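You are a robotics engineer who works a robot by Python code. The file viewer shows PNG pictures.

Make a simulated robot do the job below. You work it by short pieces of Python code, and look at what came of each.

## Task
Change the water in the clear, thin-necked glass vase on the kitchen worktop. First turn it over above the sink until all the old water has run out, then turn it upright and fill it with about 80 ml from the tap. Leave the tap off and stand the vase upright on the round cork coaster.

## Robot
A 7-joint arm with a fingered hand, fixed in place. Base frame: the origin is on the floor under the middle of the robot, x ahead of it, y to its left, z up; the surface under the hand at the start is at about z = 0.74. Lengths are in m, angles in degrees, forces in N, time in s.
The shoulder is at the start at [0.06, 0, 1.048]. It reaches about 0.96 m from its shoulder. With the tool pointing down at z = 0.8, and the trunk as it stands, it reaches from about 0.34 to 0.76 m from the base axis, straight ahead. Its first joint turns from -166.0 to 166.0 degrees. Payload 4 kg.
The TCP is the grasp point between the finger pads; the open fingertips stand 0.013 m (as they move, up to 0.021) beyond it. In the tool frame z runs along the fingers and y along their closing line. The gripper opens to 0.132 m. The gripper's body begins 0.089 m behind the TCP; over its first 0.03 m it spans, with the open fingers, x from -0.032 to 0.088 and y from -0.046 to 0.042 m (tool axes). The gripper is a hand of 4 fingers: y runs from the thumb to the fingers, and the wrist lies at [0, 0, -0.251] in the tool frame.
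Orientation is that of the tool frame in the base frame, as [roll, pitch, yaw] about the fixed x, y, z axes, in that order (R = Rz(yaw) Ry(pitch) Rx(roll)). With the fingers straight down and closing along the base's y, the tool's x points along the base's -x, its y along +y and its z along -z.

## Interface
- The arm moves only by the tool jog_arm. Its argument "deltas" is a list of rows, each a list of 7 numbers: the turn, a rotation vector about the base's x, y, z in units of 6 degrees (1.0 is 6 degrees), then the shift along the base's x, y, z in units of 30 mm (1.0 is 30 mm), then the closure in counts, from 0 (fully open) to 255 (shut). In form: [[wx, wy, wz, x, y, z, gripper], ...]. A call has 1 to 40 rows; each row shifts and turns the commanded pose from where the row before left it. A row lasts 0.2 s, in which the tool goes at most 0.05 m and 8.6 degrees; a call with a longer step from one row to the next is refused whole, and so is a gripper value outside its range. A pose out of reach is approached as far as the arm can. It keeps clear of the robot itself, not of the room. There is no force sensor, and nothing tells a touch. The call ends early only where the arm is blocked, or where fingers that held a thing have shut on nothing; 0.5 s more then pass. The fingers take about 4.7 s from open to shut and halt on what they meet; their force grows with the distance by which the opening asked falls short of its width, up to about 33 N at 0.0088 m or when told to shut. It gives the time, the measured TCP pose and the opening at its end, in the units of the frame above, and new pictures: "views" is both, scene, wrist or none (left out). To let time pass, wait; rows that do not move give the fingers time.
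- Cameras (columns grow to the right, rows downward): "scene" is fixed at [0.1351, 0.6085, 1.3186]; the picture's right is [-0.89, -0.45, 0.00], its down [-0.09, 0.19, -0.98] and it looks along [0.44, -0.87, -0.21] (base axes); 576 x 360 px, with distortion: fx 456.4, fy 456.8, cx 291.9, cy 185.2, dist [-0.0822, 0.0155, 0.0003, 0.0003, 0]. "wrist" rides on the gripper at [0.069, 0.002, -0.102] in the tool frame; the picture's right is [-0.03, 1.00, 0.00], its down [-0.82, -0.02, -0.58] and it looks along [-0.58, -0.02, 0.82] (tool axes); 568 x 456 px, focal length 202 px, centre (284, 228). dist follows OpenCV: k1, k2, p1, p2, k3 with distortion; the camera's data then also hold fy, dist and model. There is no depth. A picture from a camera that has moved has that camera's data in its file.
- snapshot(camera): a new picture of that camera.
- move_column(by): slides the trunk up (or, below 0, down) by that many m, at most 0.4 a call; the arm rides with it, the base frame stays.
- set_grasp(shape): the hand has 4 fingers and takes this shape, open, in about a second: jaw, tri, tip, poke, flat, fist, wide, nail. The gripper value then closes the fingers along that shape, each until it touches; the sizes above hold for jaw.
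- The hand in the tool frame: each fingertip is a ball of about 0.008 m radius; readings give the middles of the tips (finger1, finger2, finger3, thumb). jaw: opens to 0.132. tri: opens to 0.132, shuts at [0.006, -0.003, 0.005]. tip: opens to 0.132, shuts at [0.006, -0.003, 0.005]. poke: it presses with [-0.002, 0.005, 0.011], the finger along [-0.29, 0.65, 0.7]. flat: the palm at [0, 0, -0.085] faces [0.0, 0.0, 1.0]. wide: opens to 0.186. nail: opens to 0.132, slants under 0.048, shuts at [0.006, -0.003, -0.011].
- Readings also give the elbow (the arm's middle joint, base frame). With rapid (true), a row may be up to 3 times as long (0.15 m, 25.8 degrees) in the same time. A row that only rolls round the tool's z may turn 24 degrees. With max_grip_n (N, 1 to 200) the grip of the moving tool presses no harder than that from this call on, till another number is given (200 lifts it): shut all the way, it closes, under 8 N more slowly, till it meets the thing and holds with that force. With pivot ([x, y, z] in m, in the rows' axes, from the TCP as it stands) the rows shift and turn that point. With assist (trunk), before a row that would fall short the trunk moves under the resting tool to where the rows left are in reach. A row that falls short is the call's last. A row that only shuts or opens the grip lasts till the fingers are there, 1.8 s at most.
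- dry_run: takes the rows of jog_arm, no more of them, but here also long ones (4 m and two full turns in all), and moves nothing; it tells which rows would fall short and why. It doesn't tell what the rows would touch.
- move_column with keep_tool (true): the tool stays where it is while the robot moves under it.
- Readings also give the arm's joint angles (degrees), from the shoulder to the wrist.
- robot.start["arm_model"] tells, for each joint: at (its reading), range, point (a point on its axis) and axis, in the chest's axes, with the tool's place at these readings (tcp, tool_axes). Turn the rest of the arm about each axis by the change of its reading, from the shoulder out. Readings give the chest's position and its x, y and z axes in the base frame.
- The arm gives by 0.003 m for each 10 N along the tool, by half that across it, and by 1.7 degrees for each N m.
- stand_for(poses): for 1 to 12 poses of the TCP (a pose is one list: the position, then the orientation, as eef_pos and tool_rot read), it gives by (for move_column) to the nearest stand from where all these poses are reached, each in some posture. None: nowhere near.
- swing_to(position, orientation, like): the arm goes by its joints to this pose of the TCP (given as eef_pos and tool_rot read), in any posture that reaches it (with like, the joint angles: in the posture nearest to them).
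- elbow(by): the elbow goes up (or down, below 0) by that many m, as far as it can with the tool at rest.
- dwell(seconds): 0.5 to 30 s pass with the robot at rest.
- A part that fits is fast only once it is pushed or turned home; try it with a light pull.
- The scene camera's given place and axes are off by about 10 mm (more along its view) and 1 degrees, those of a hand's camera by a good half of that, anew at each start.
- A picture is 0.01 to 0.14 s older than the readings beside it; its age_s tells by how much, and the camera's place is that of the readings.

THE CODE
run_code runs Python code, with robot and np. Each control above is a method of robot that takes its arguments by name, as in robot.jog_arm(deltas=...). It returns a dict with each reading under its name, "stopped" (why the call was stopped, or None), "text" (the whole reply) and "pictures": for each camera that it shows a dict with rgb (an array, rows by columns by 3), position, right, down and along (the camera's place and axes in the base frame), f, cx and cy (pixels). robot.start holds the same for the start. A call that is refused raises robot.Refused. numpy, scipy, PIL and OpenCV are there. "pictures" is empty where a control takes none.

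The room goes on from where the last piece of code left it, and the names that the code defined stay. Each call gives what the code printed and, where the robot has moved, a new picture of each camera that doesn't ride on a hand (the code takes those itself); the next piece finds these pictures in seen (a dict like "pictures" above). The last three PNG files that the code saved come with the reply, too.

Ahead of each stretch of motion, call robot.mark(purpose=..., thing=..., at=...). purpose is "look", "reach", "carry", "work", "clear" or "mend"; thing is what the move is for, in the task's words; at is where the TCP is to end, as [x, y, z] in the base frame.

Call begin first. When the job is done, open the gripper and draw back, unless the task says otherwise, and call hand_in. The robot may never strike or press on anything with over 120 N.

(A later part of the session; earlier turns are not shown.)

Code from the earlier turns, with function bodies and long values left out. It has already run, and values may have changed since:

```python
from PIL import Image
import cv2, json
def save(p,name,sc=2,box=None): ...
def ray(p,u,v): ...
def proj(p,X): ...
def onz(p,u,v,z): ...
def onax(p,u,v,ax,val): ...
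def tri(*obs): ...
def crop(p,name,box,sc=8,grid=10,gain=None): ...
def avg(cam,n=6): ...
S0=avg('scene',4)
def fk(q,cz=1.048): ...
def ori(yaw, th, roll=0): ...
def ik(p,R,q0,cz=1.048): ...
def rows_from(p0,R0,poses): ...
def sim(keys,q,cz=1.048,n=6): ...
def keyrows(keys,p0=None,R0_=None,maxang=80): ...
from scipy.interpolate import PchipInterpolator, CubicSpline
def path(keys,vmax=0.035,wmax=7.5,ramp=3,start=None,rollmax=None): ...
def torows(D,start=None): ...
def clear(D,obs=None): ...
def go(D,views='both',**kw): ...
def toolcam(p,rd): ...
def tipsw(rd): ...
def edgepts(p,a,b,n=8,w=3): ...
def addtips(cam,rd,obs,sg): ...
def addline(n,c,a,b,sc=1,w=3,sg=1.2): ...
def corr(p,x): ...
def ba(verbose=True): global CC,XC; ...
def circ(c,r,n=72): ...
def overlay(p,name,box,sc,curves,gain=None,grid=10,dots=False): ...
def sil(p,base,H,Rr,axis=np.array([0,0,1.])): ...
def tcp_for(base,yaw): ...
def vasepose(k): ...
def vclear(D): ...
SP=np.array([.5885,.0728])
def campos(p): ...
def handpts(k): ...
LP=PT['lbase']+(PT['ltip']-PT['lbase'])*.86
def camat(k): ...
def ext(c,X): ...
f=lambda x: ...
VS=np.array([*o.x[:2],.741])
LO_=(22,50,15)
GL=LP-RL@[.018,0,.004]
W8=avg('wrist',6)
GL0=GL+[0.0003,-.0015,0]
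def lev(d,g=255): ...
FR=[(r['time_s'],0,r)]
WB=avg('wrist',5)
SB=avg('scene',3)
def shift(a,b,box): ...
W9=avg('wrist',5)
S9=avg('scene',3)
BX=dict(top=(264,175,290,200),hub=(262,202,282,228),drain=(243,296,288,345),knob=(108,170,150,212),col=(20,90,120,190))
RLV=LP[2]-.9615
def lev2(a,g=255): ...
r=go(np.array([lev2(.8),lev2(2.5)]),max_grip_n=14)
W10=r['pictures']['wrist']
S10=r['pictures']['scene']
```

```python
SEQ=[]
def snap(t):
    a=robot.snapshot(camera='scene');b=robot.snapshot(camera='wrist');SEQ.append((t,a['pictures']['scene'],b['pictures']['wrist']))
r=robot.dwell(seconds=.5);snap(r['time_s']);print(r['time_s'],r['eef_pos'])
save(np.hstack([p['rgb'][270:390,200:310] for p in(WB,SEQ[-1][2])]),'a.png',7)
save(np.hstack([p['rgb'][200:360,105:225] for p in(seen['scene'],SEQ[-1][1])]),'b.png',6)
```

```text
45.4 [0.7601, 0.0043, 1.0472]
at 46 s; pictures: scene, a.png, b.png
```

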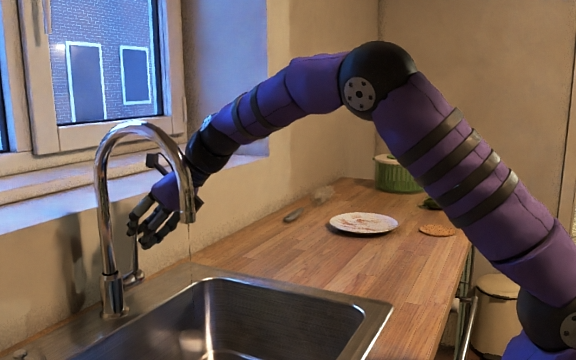

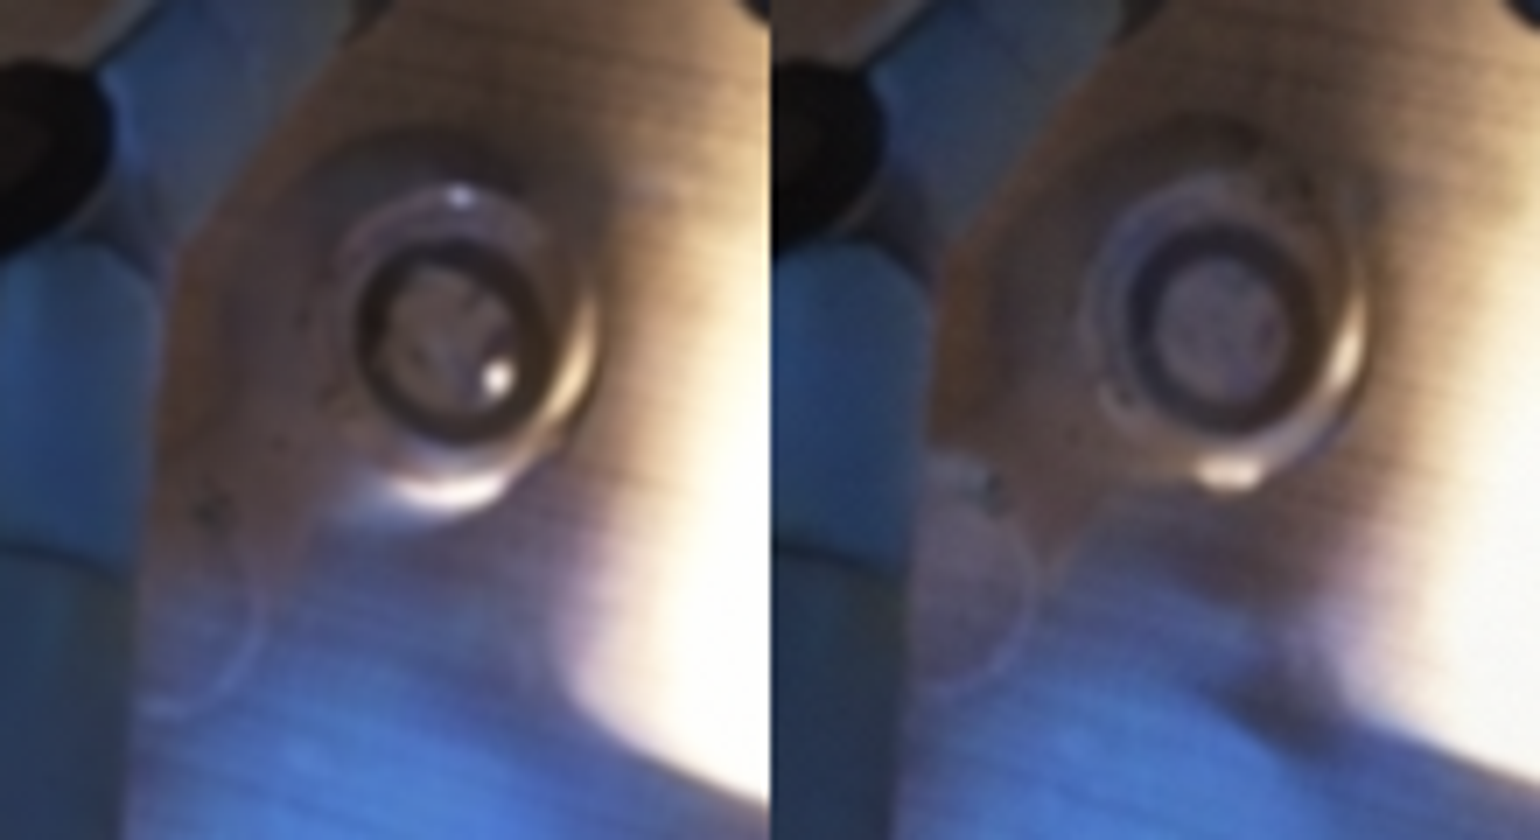

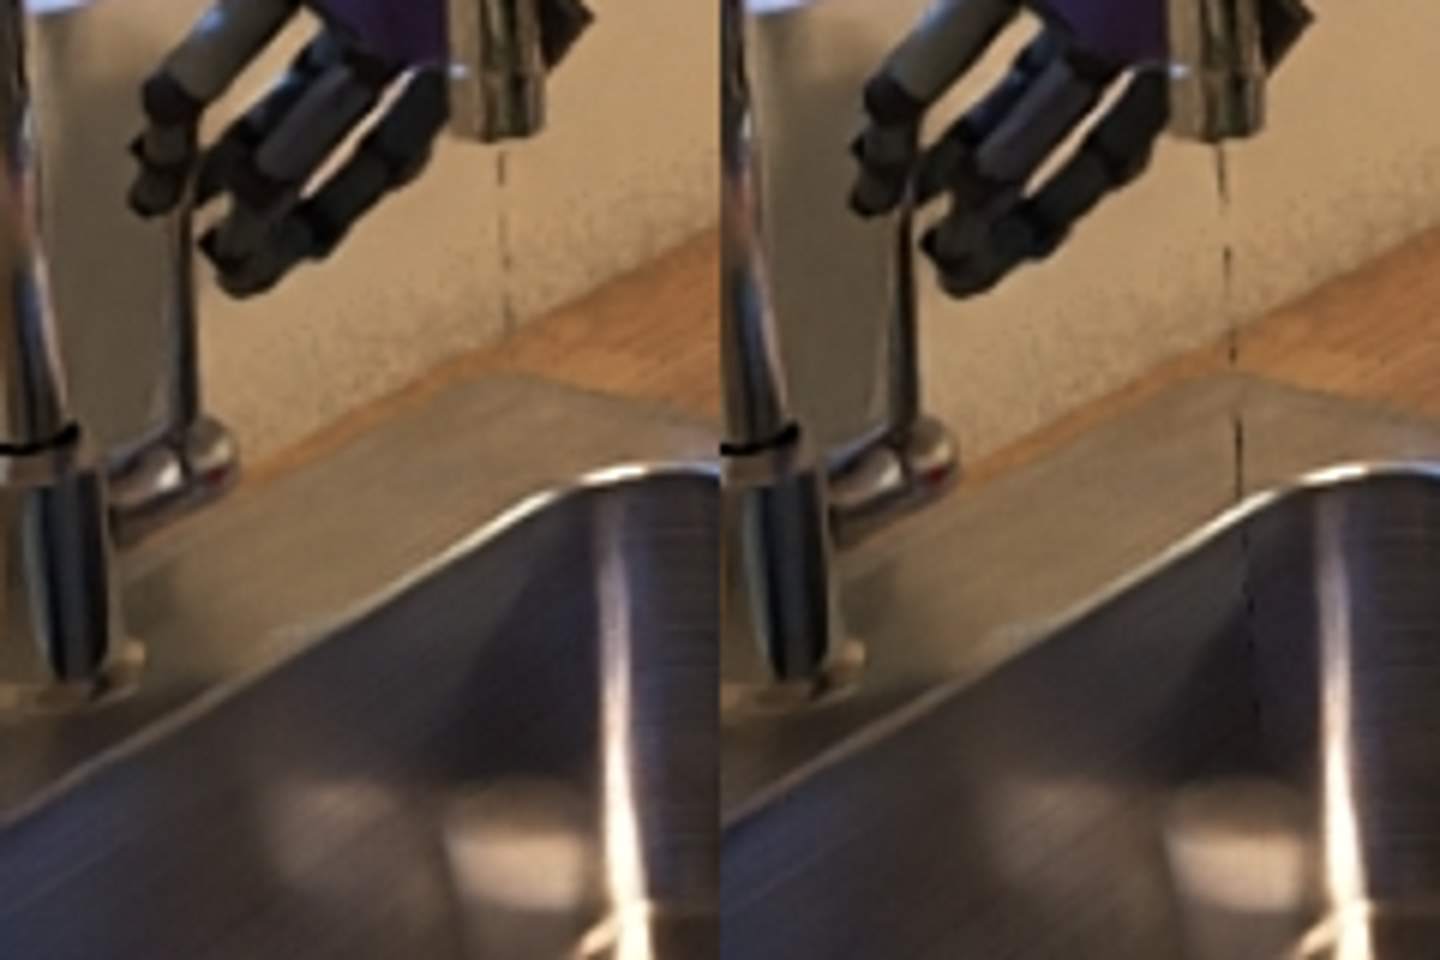

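```python
r=go(np.array([lev2(3.5),lev2(4.5)]));SEQ.append((r['time_s'],r['pictures']['scene'],r['pictures']['wrist']))
r=robot.dwell(seconds=1);snap(r['time_s']);print(r['time_s'],r['eef_pos'])
def gam(a,g=.6): return (255*np.clip(a/170,0,1)**g).astype(np.uint8)
save(np.hstack([gam(q[2]['rgb'][275:365,215:305],.9) for q in SEQ[-3:]]),'a.png',7)
save(np.hstack([q[1]['rgb'][210:360,160:220] for q in SEQ[-3:]]),'b.png',7)
```

```text
t 49.9 stopped None pos [0.7567, 0.005, 1.0466] err [0.0021 0.0003 0.    ] [-0.12 -0.02 -0.32] w 0.0058 q [-14.8, 36.1, -32.4, 81.1, 58.4, 43.2, 40.5] elbow [0.2991, 0.0418, 1.3292] chest 1.0481
51.1 [0.7566, 0.005, 1.0466]
at 51 s; pictures: scene, a.png, b.png
```

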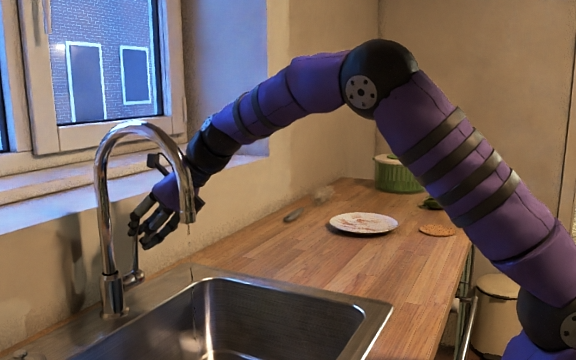

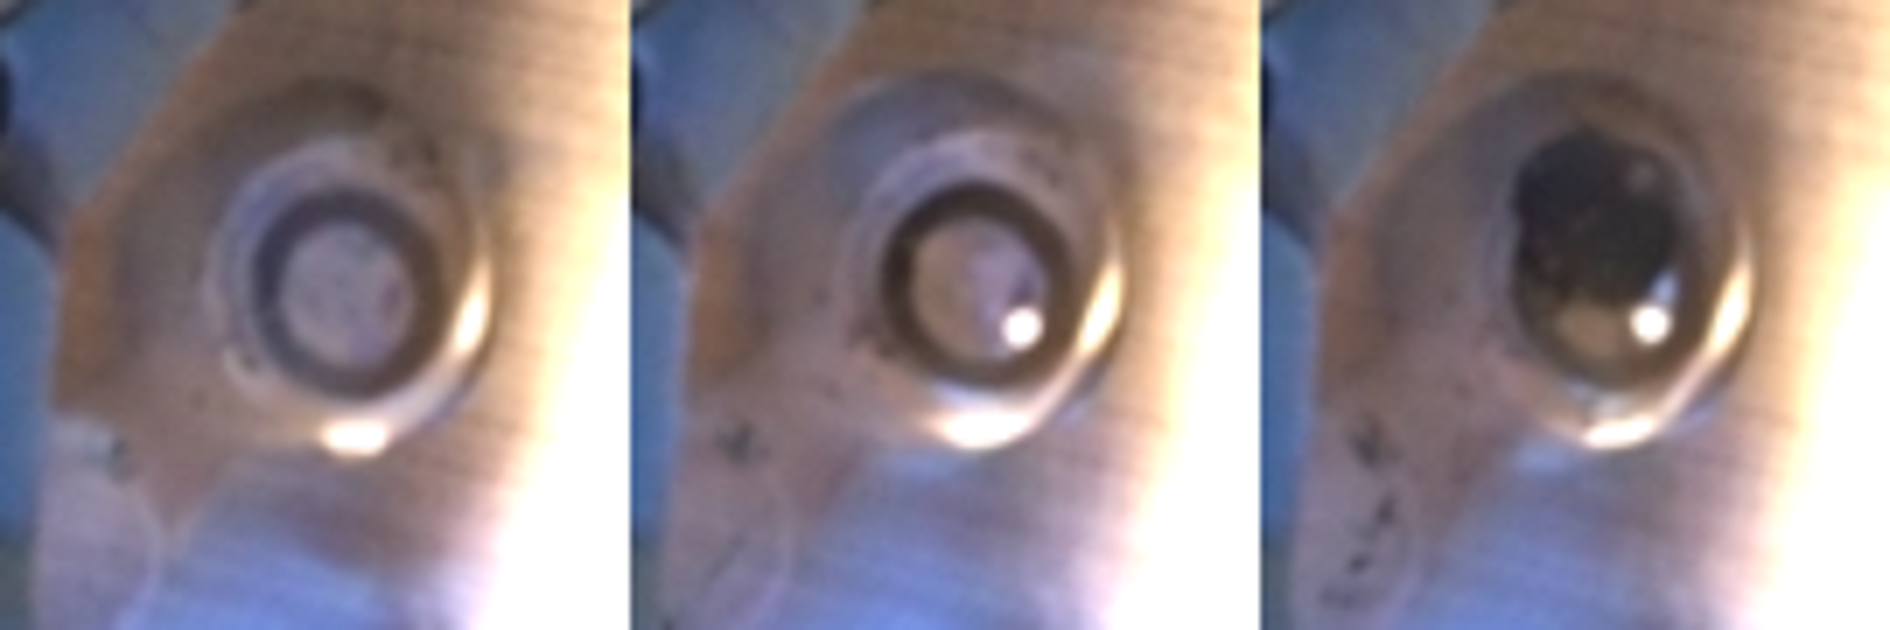

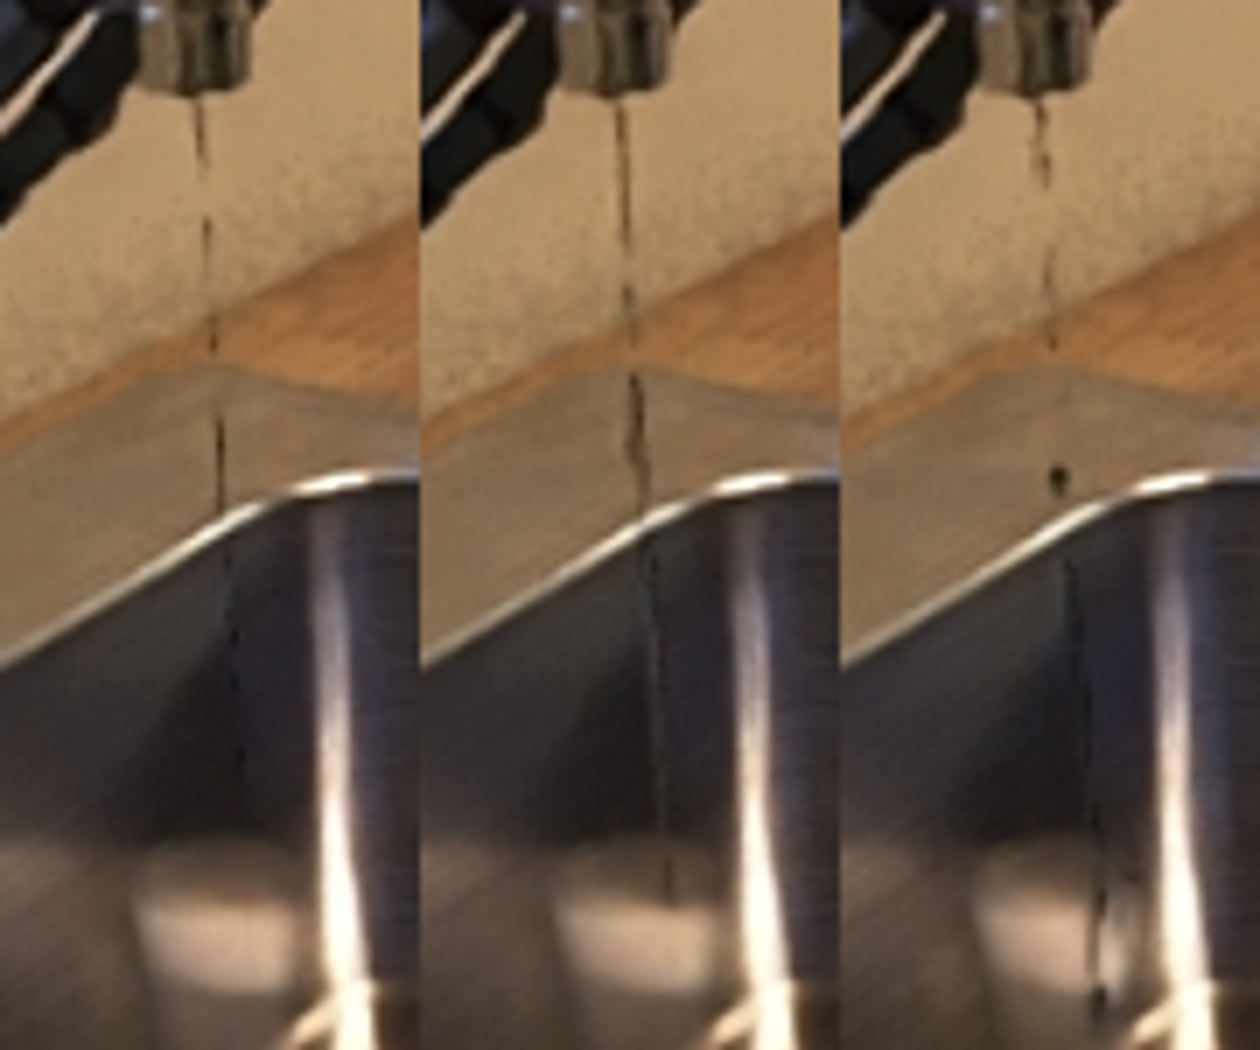

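```python
r=robot.dwell(seconds=.5);snap(r['time_s']);print(r['time_s']);snap(r['time_s']+.25)
save(np.hstack([gam(q[2]['rgb'][280:345,230:295],.9) for q in SEQ[-3:]]),'a.png',10)
save(np.hstack([q[1]['rgb'][210:360,160:220] for q in SEQ[-3:]]),'b.png',7)
```

```text
55.5
at 56 s; pictures: scene, a.png, b.png
```

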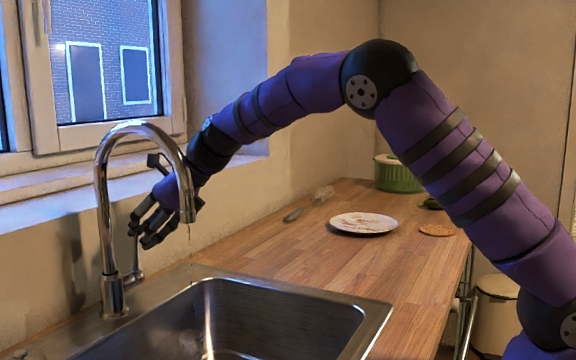

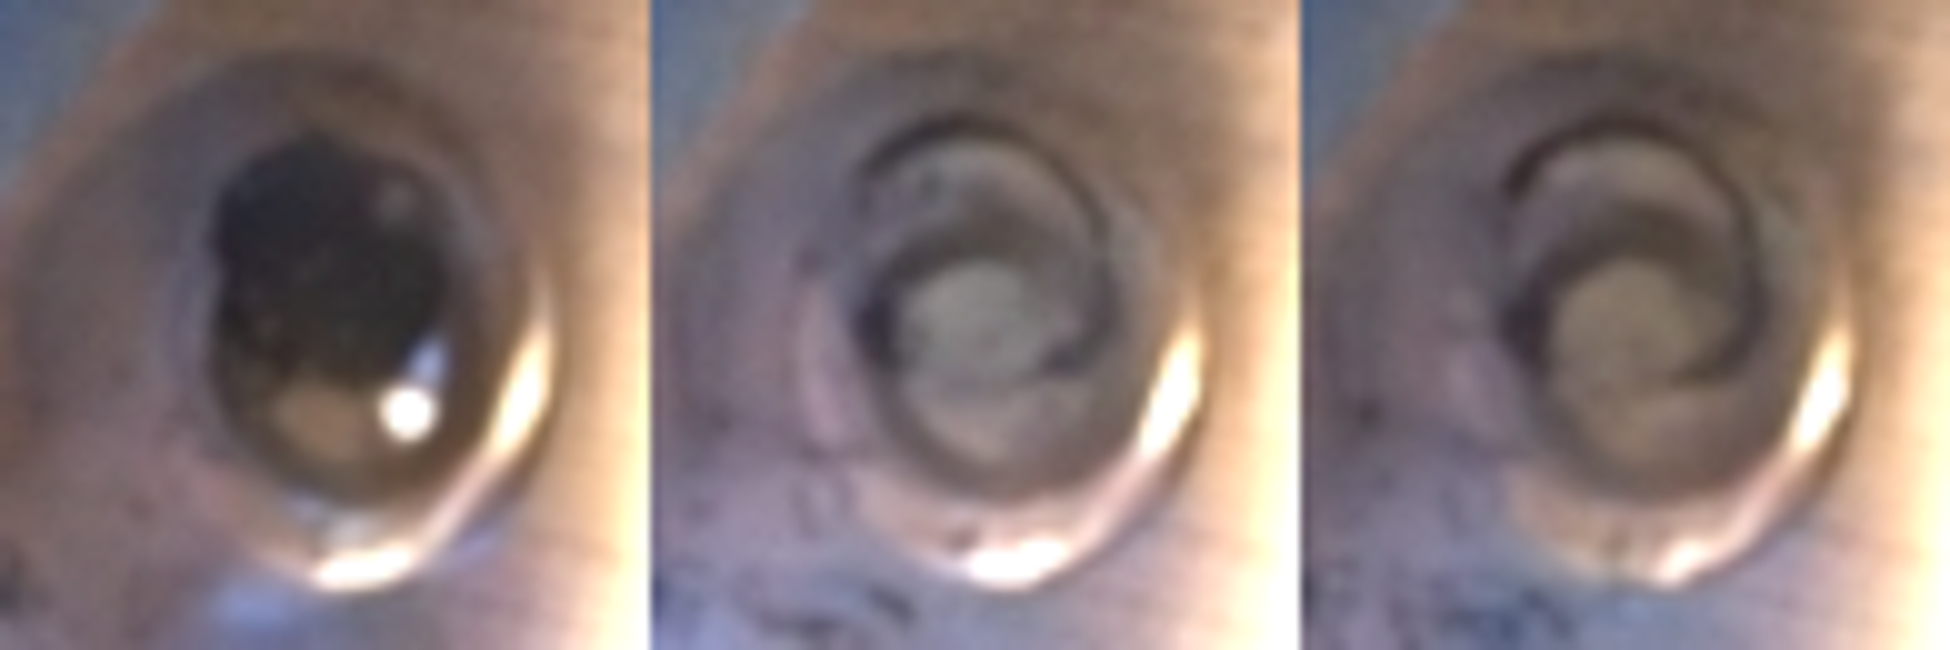

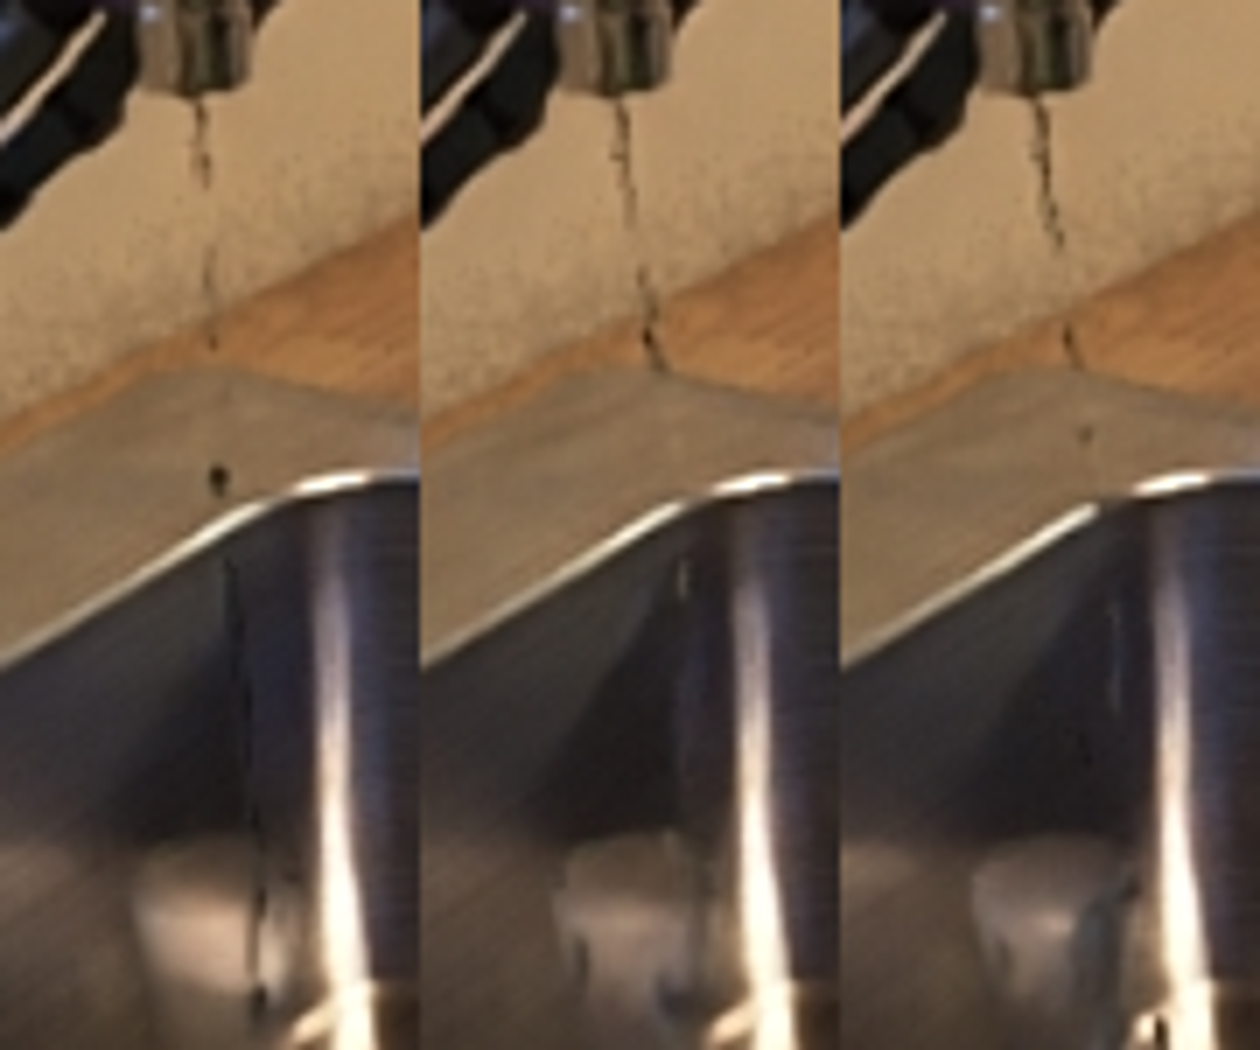

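```python
snap(59.4);snap(59.7)
CSs=corr(SEQ[-1][1],XC)
overlay(CSs,'b.png',(165,215,225,360),7,[(circ(VS+[0,0,.18],.02,24),(255,0,0)),(np.array([[*SP,z] for z in np.arange(.92,1.11,.02)]),(0,255,255))])
save(np.hstack([gam(q[2]['rgb'][275:415,205:305],.9) for q in SEQ[-3:]]),'a.png',6)
save(np.hstack([gam(q[1]['rgb'][305:360,170:215],.9) for q in SEQ[-4:]]),'c.png',10)
```

```text
at 60 s; pictures: b.png, a.png, c.png
```

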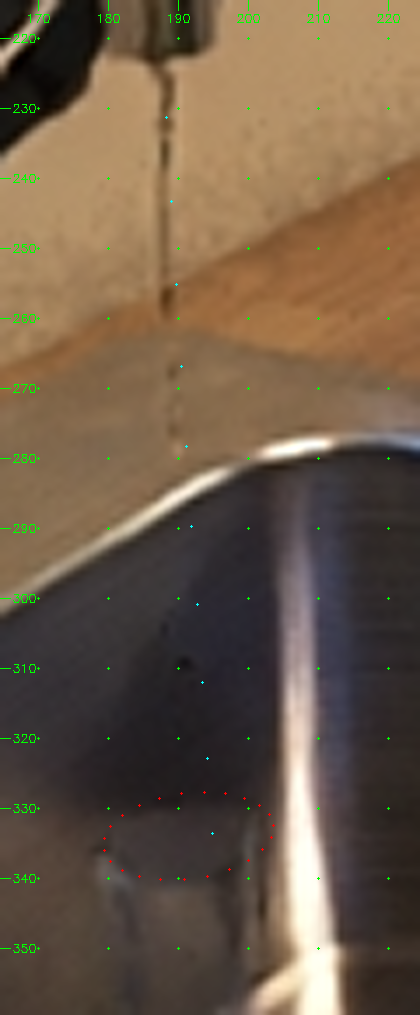

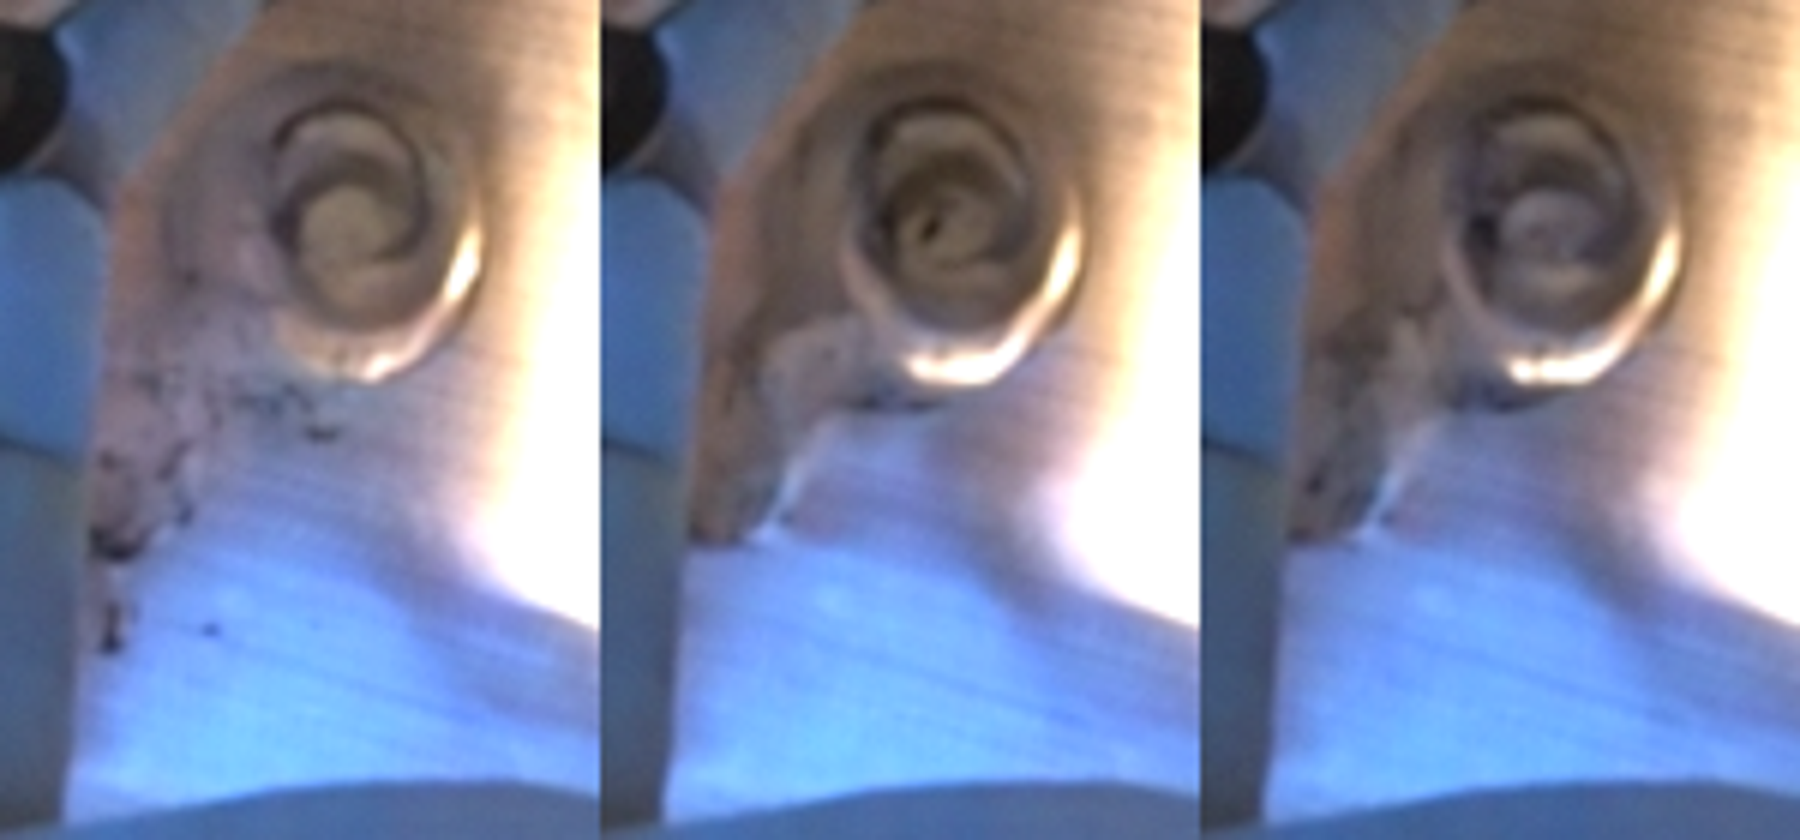

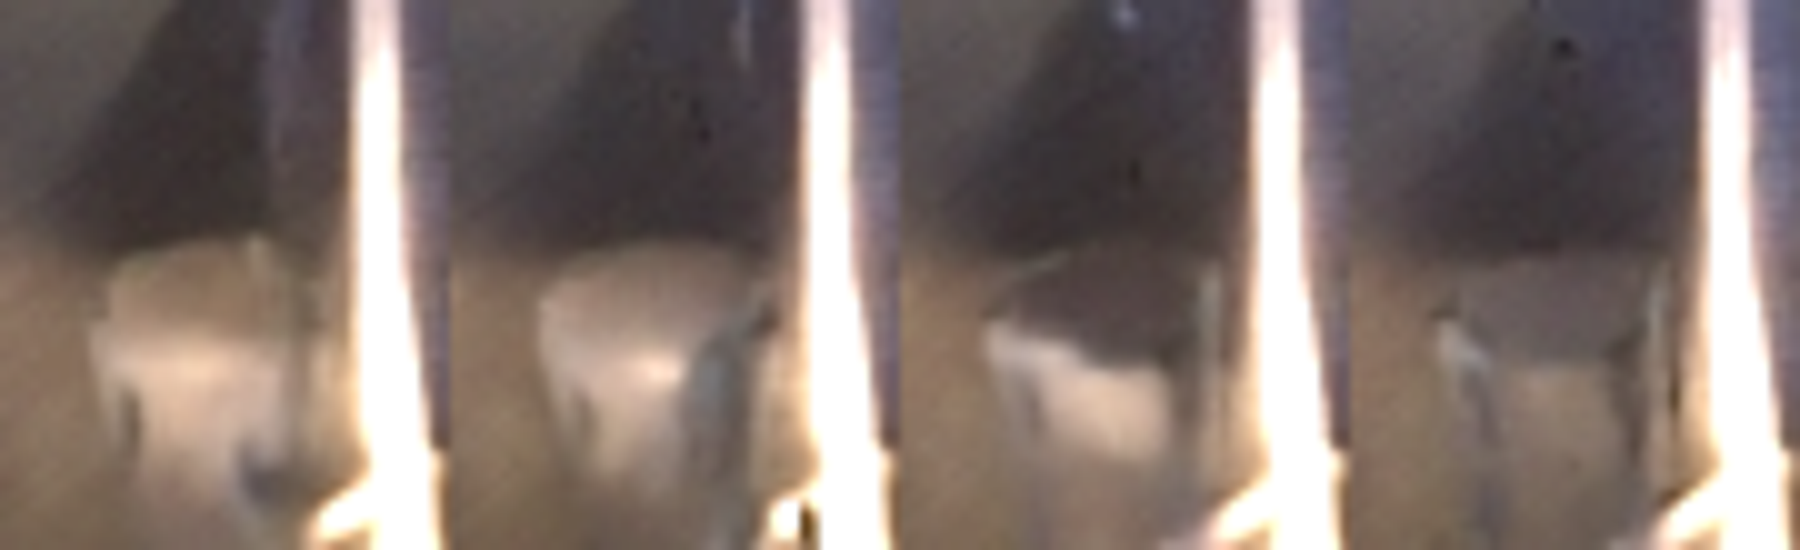

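```python
r=go(np.array([lev2(5.8),lev2(7)]));SEQ.append((r['time_s'],r['pictures']['scene'],r['pictures']['wrist']))
r=robot.dwell(seconds=.8);snap(r['time_s']);print(r['time_s'],r['eef_pos'])
HI=np.array([.004,.0085,.0175,.027,.038,.05]);RI=np.array([.026,.031,.038,.0425,.0445,.0435]);fi=PchipInterpolator(HI,RI)
hh=np.linspace(.004,.05,200);vv=np.r_[0,np.cumsum(np.pi*fi((hh[1:]+hh[:-1])/2)**2*np.diff(hh))]*1e6
def hof(v): return float(np.interp(v,vv,hh))
Cw=corr(SEQ[-1][2],XC)
for v in(2,10,20,40,60,80,100):
    e=ext(Cw,circ(VS+[0,0,hof(v)],float(fi(hof(v)))));print(v,round(hof(v),4),e.round(1),(e[2:]-e[:2]).round(1))
def strip(qs,name,box=(228,275,296,345),sc=9):
    ims=[]
    for q in qs:
        crop(gam(q[2]['rgb'],.9),'/tmp/t.jpg',box,sc);ims.append(np.array(Image.open('/tmp/t.jpg')))
    Image.fromarray(np.hstack(ims)).save(name)
strip(SEQ[-3:],'a.png')
save(np.hstack([q[1]['rgb'][210:360,160:220] for q in SEQ[-3:]]),'b.png',7)
```

```text
t 64.3 stopped None pos [0.7526, 0.0037, 1.0466] err [ 0.002  -0.001   0.0004] [-0.04 -0.02 -0.25] w 0.0058 q [-14.9, 35.4, -32.2, 82.4, 58.5, 42.7, 39.9] elbow [0.2971, 0.0416, 1.3332] chest 1.0481
65.2 [0.7526, 0.0037, 1.0466]
2 0.0049 [250.1 292.  275.1 318.5] [25.  26.5]
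10 0.008 [248.1 290.7 276.4 320.7] [28.3 30. ]
20 0.0111 [246.3 289.7 277.4 322.7] [31.1 33. ]
40 0.0162 [243.6 288.4 278.8 325.7] [35.1 37.3]
60 0.0205 [241.7 287.6 279.6 327.9] [37.9 40.3]
80 0.0243 [240.1 287.1 280.1 329.7] [40.  42.6]
100 0.0279 [238.8 286.9 280.3 331.1] [41.5 44.2]
at 66 s; pictures: scene, a.png, b.png
```

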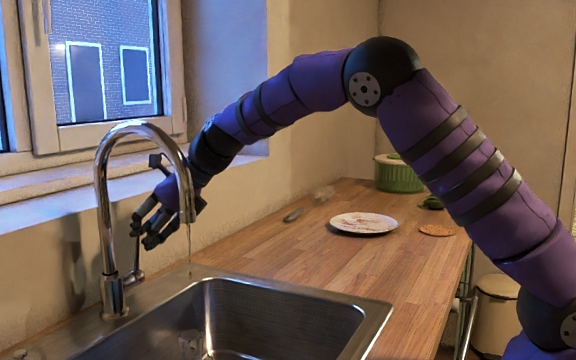

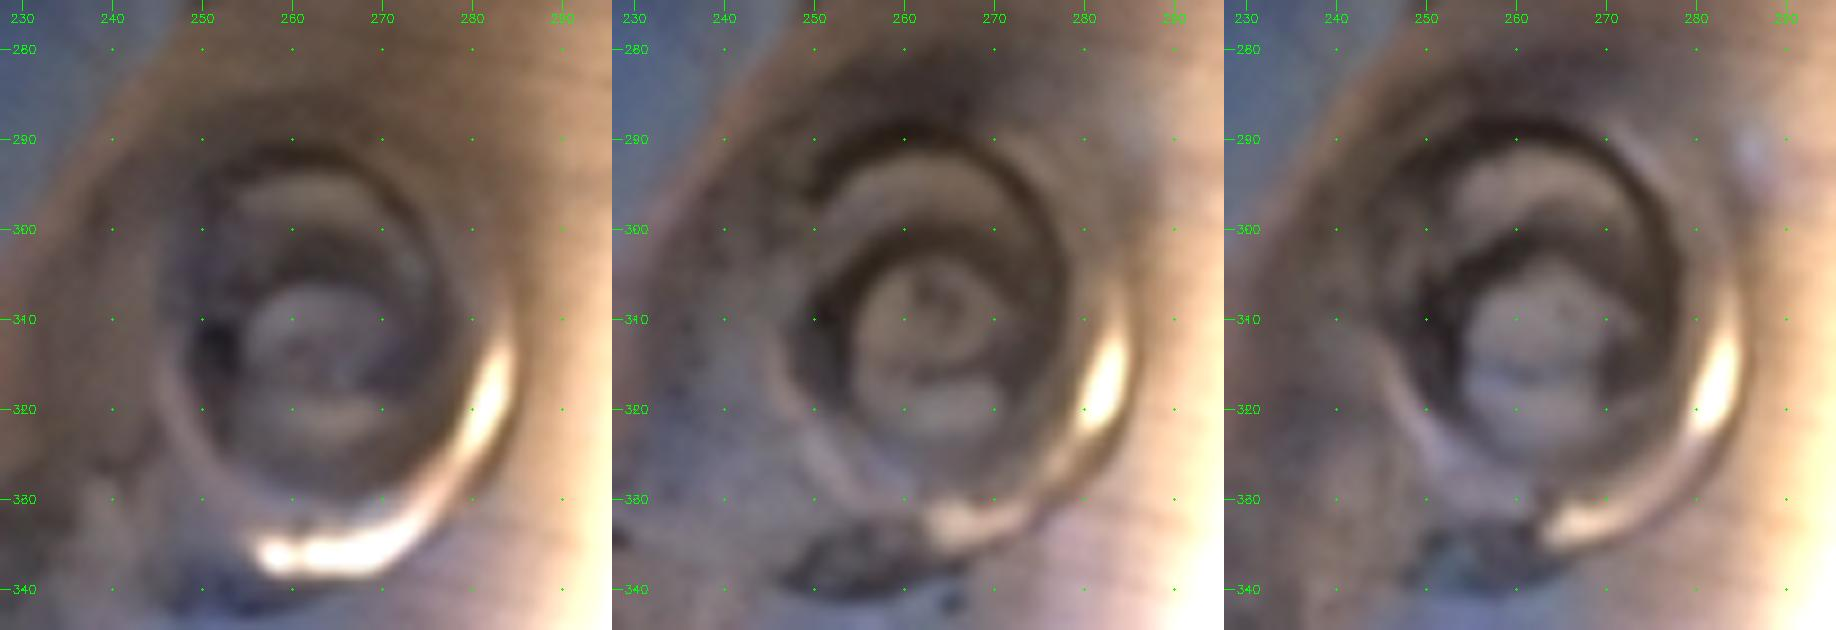

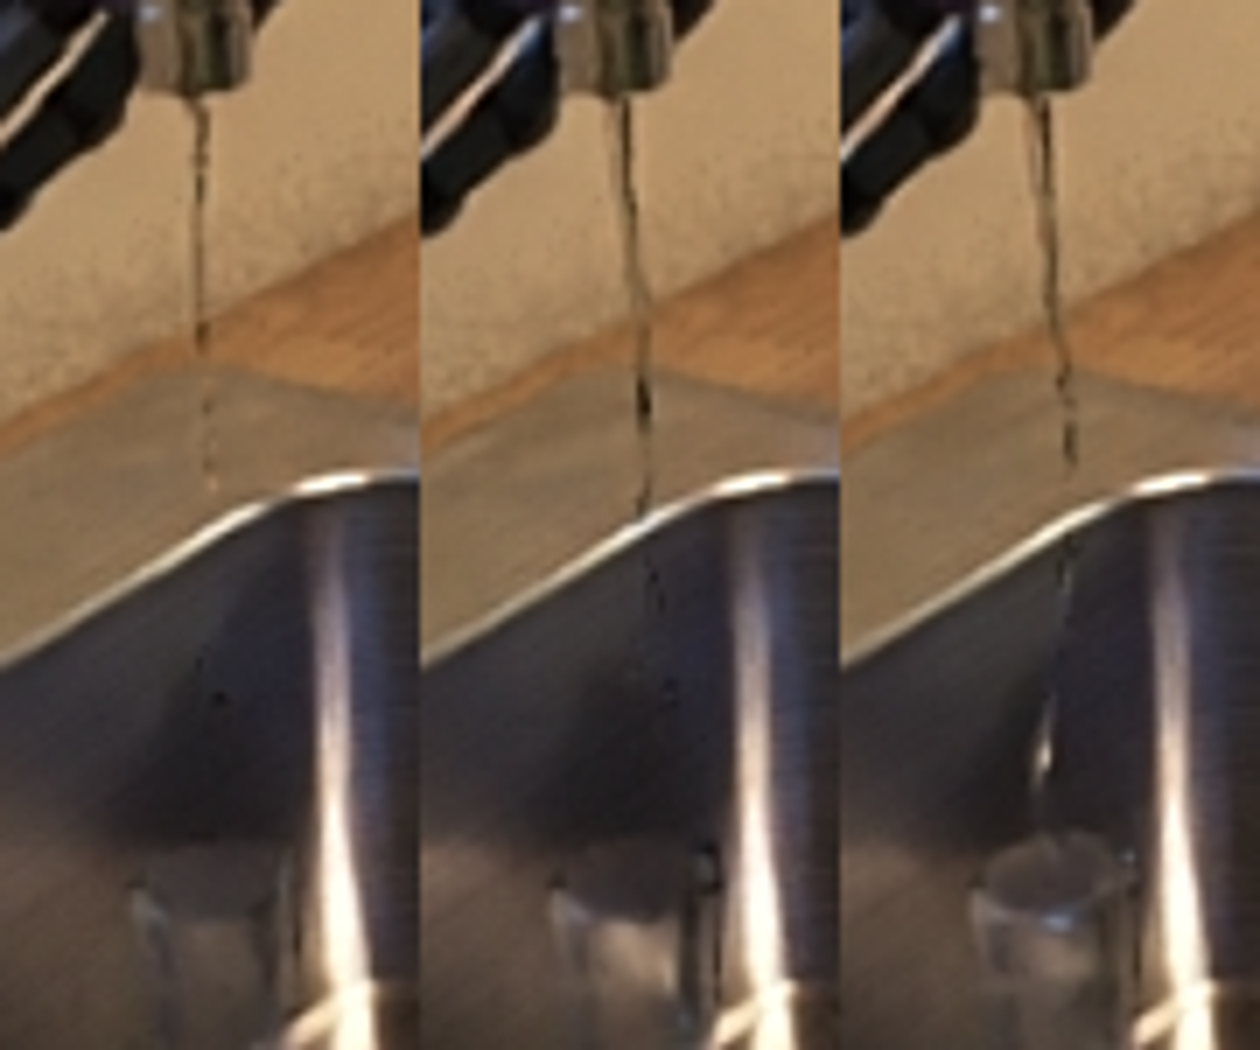

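```python
snap(69.2)
for i in range(2):
    r=robot.dwell(seconds=.5);snap(r['time_s']);print(r['time_s'])
    if r['time_s']>70.3: break
robot.mark(purpose='work',thing='tap lever: shut the tap',at=lev2(-1)[:3].tolist())
r=go(np.array([lev2(3.5),lev2(.5),lev2(-1)]))
r=robot.dwell(seconds=1)
W11=avg('wrist',8);S11=avg('scene',3)
strip(SEQ[-2:]+[(0,S11,W11)],'a.png')
save(np.hstack([q['rgb'][200:360,120:220] for q in (SEQ[-2][1],SEQ[-1][1],S11)]),'b.png',6)
save(np.hstack([p['rgb'][160:390,200:350] for p in(WB,W11)]),'c.png',5)
print(shift(WB,W11,BX['top']),shift(WB,W11,(440,185,500,230)))
```

```text
69.8
70.7
t 71.9 stopped None pos [0.7627, 0.0049, 1.0463] err [-0.0009  0.0002 -0.0006] [-0.05  0.18 -0.05] w 0.0058 q [-14.3, 37.2, -32.3, 79.1, 58.0, 44.1, 41.4] elbow [0.3056, 0.0426, 1.3232] chest 1.0482
[-0.2  1.2] [ 0.11 -0.47]
at 74 s; pictures: scene, a.png, b.png, c.png
```

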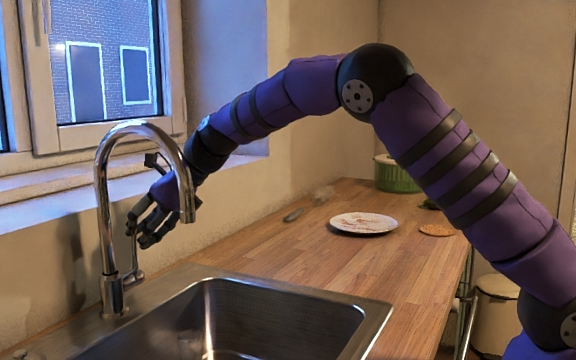

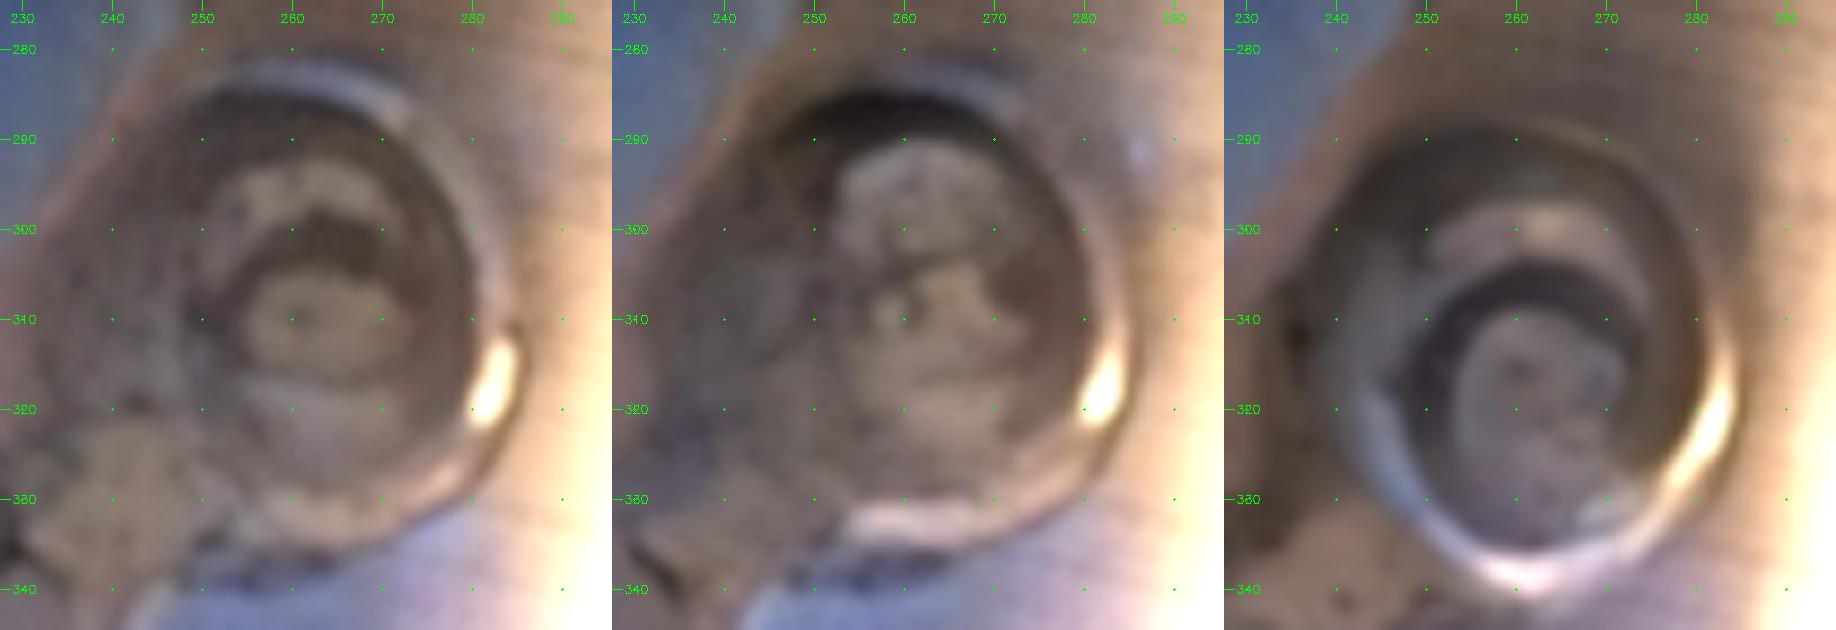

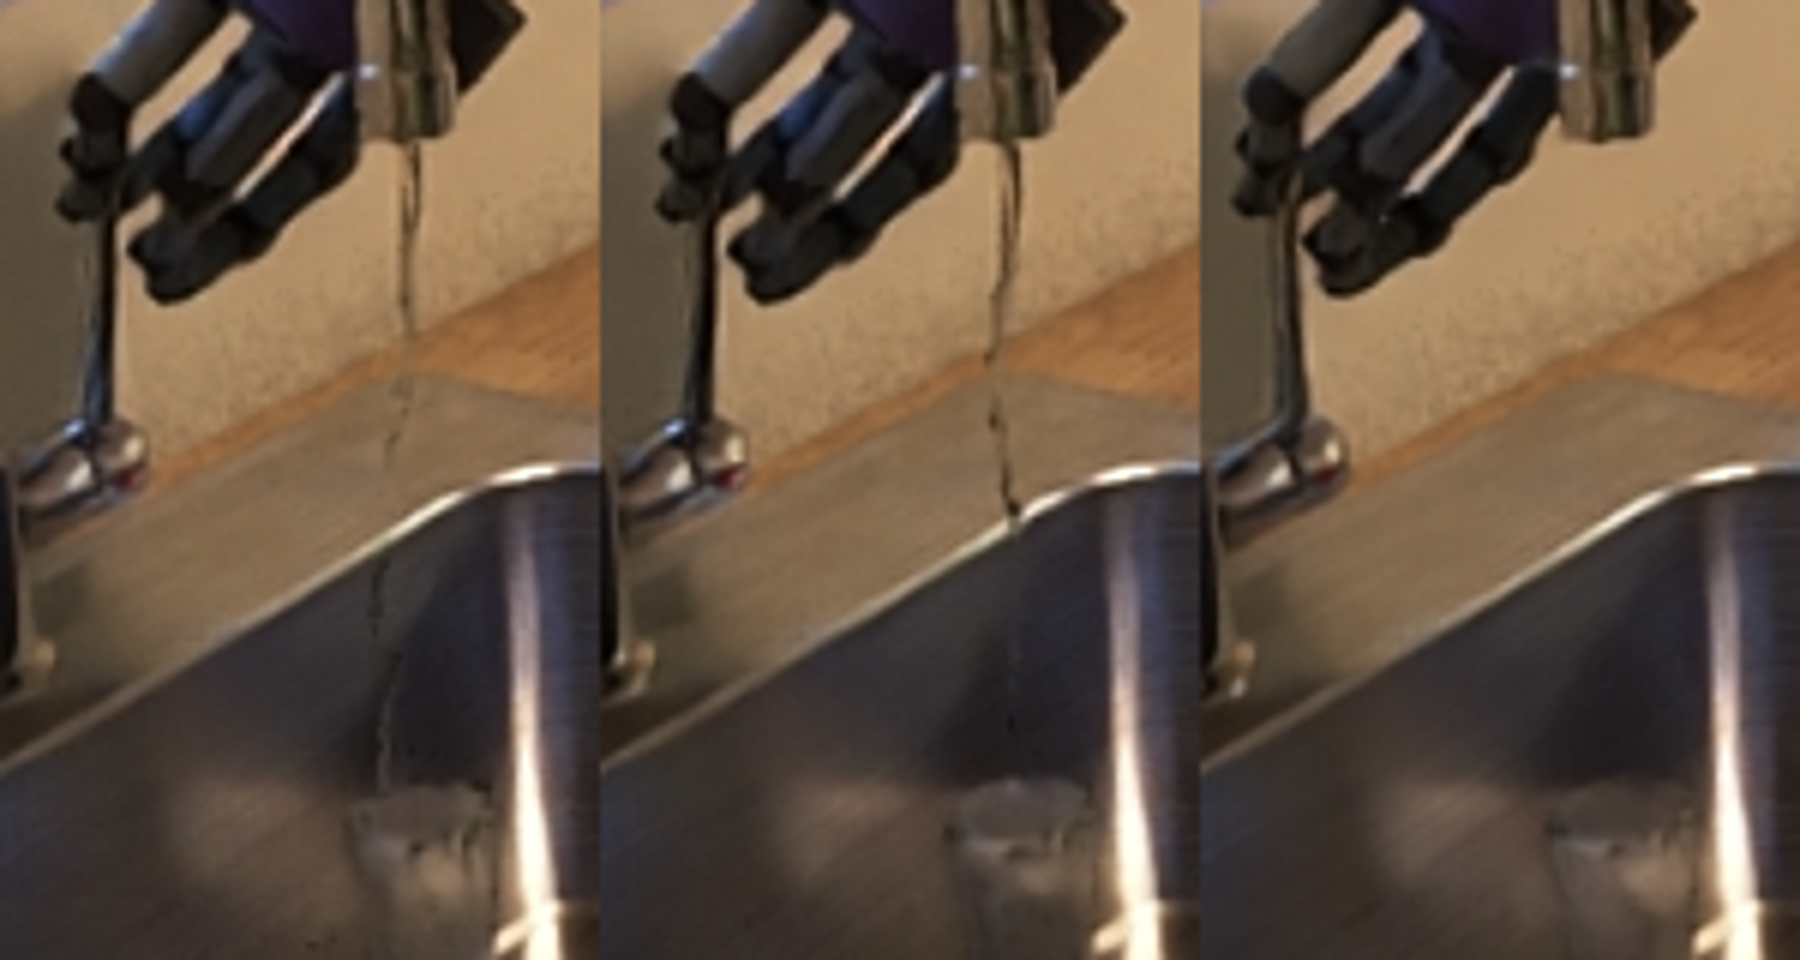

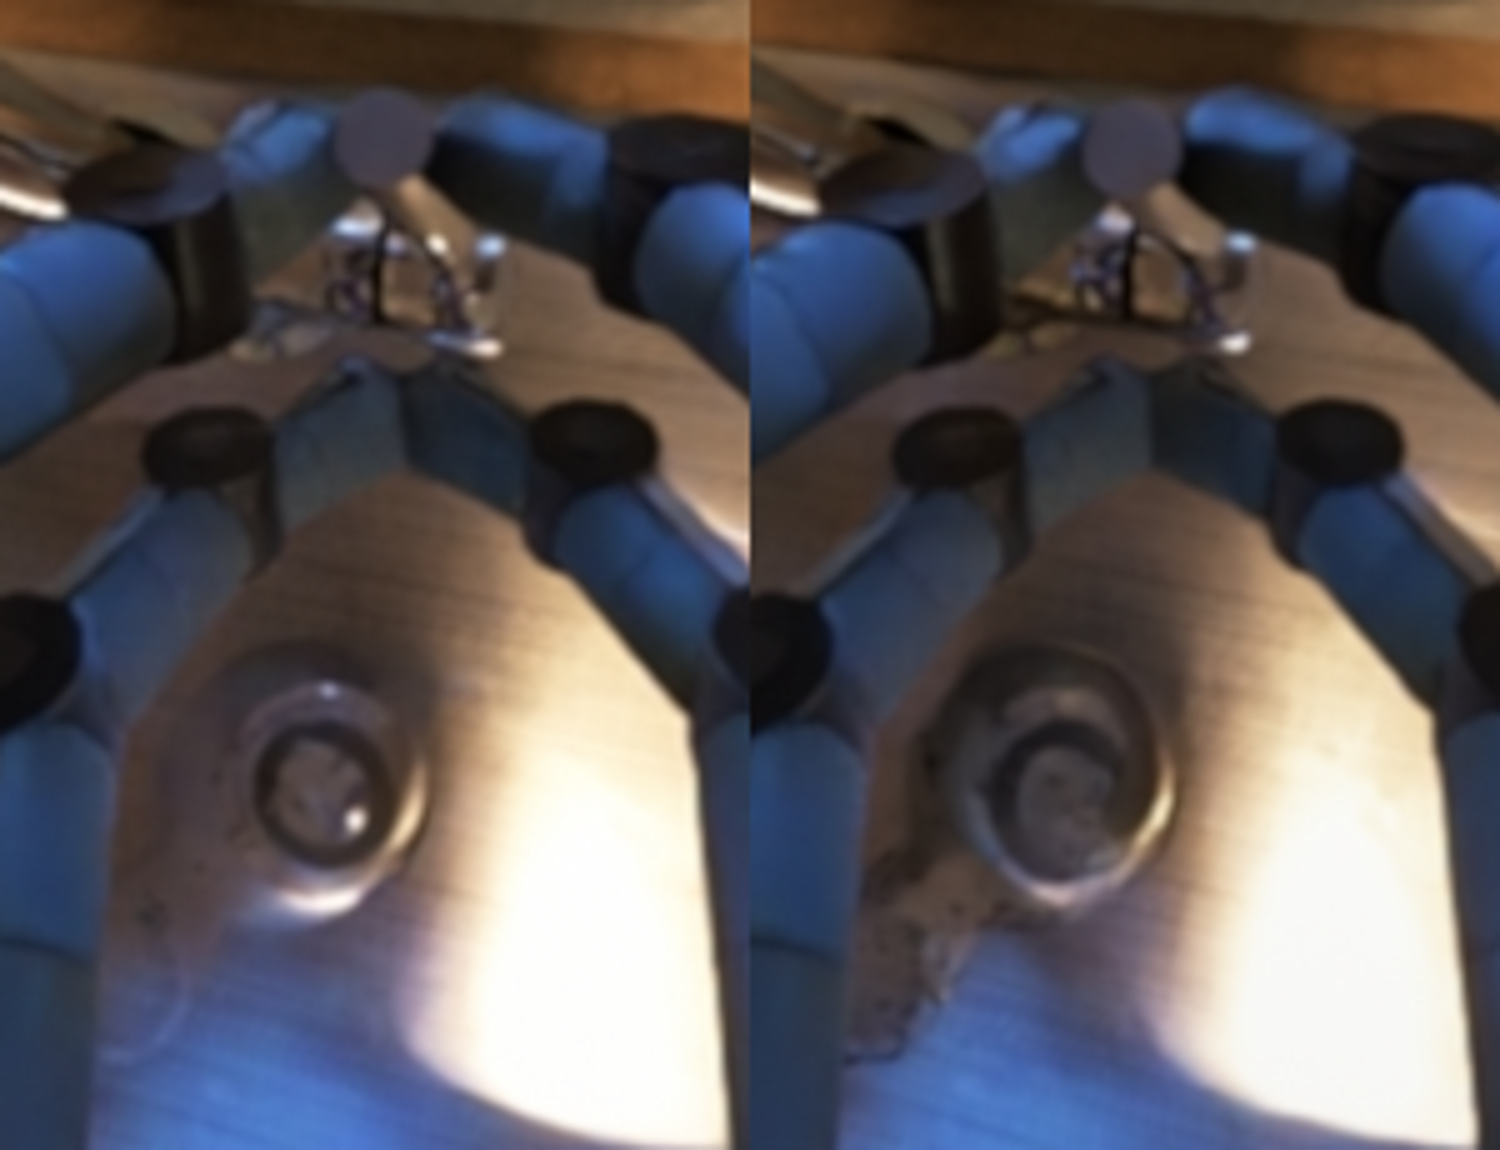

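```python
W12=avg('wrist',12);S12=avg('scene',4);C12=corr(W12,XC)
crop(gam(W12['rgb'],.9),'a.png',(222,278,296,350),14,grid=5,gain=1.8)
cv=[(circ(VS+[0,0,hof(v)],float(fi(hof(v))),60),c) for v,c in((0,(255,0,255)),(45,(0,255,255)),(80,(255,0,0)),(130,(255,255,0)))]
overlay(dict(C12,rgb=gam(W12['rgb'],.9)),'b.png',(222,278,296,350),14,cv,gain=1.8)
d=S0['rgb'].astype(float)/np.maximum(S12['rgb'],1);d/=np.median(d[230:270,305:325],axis=(0,1))
crop(np.clip(128+(d-1)*300,0,255).astype(np.uint8),'c.png',(245,185,315,285),11,grid=5)
```

```text
at 74 s; pictures: a.png, b.png, c.png
```

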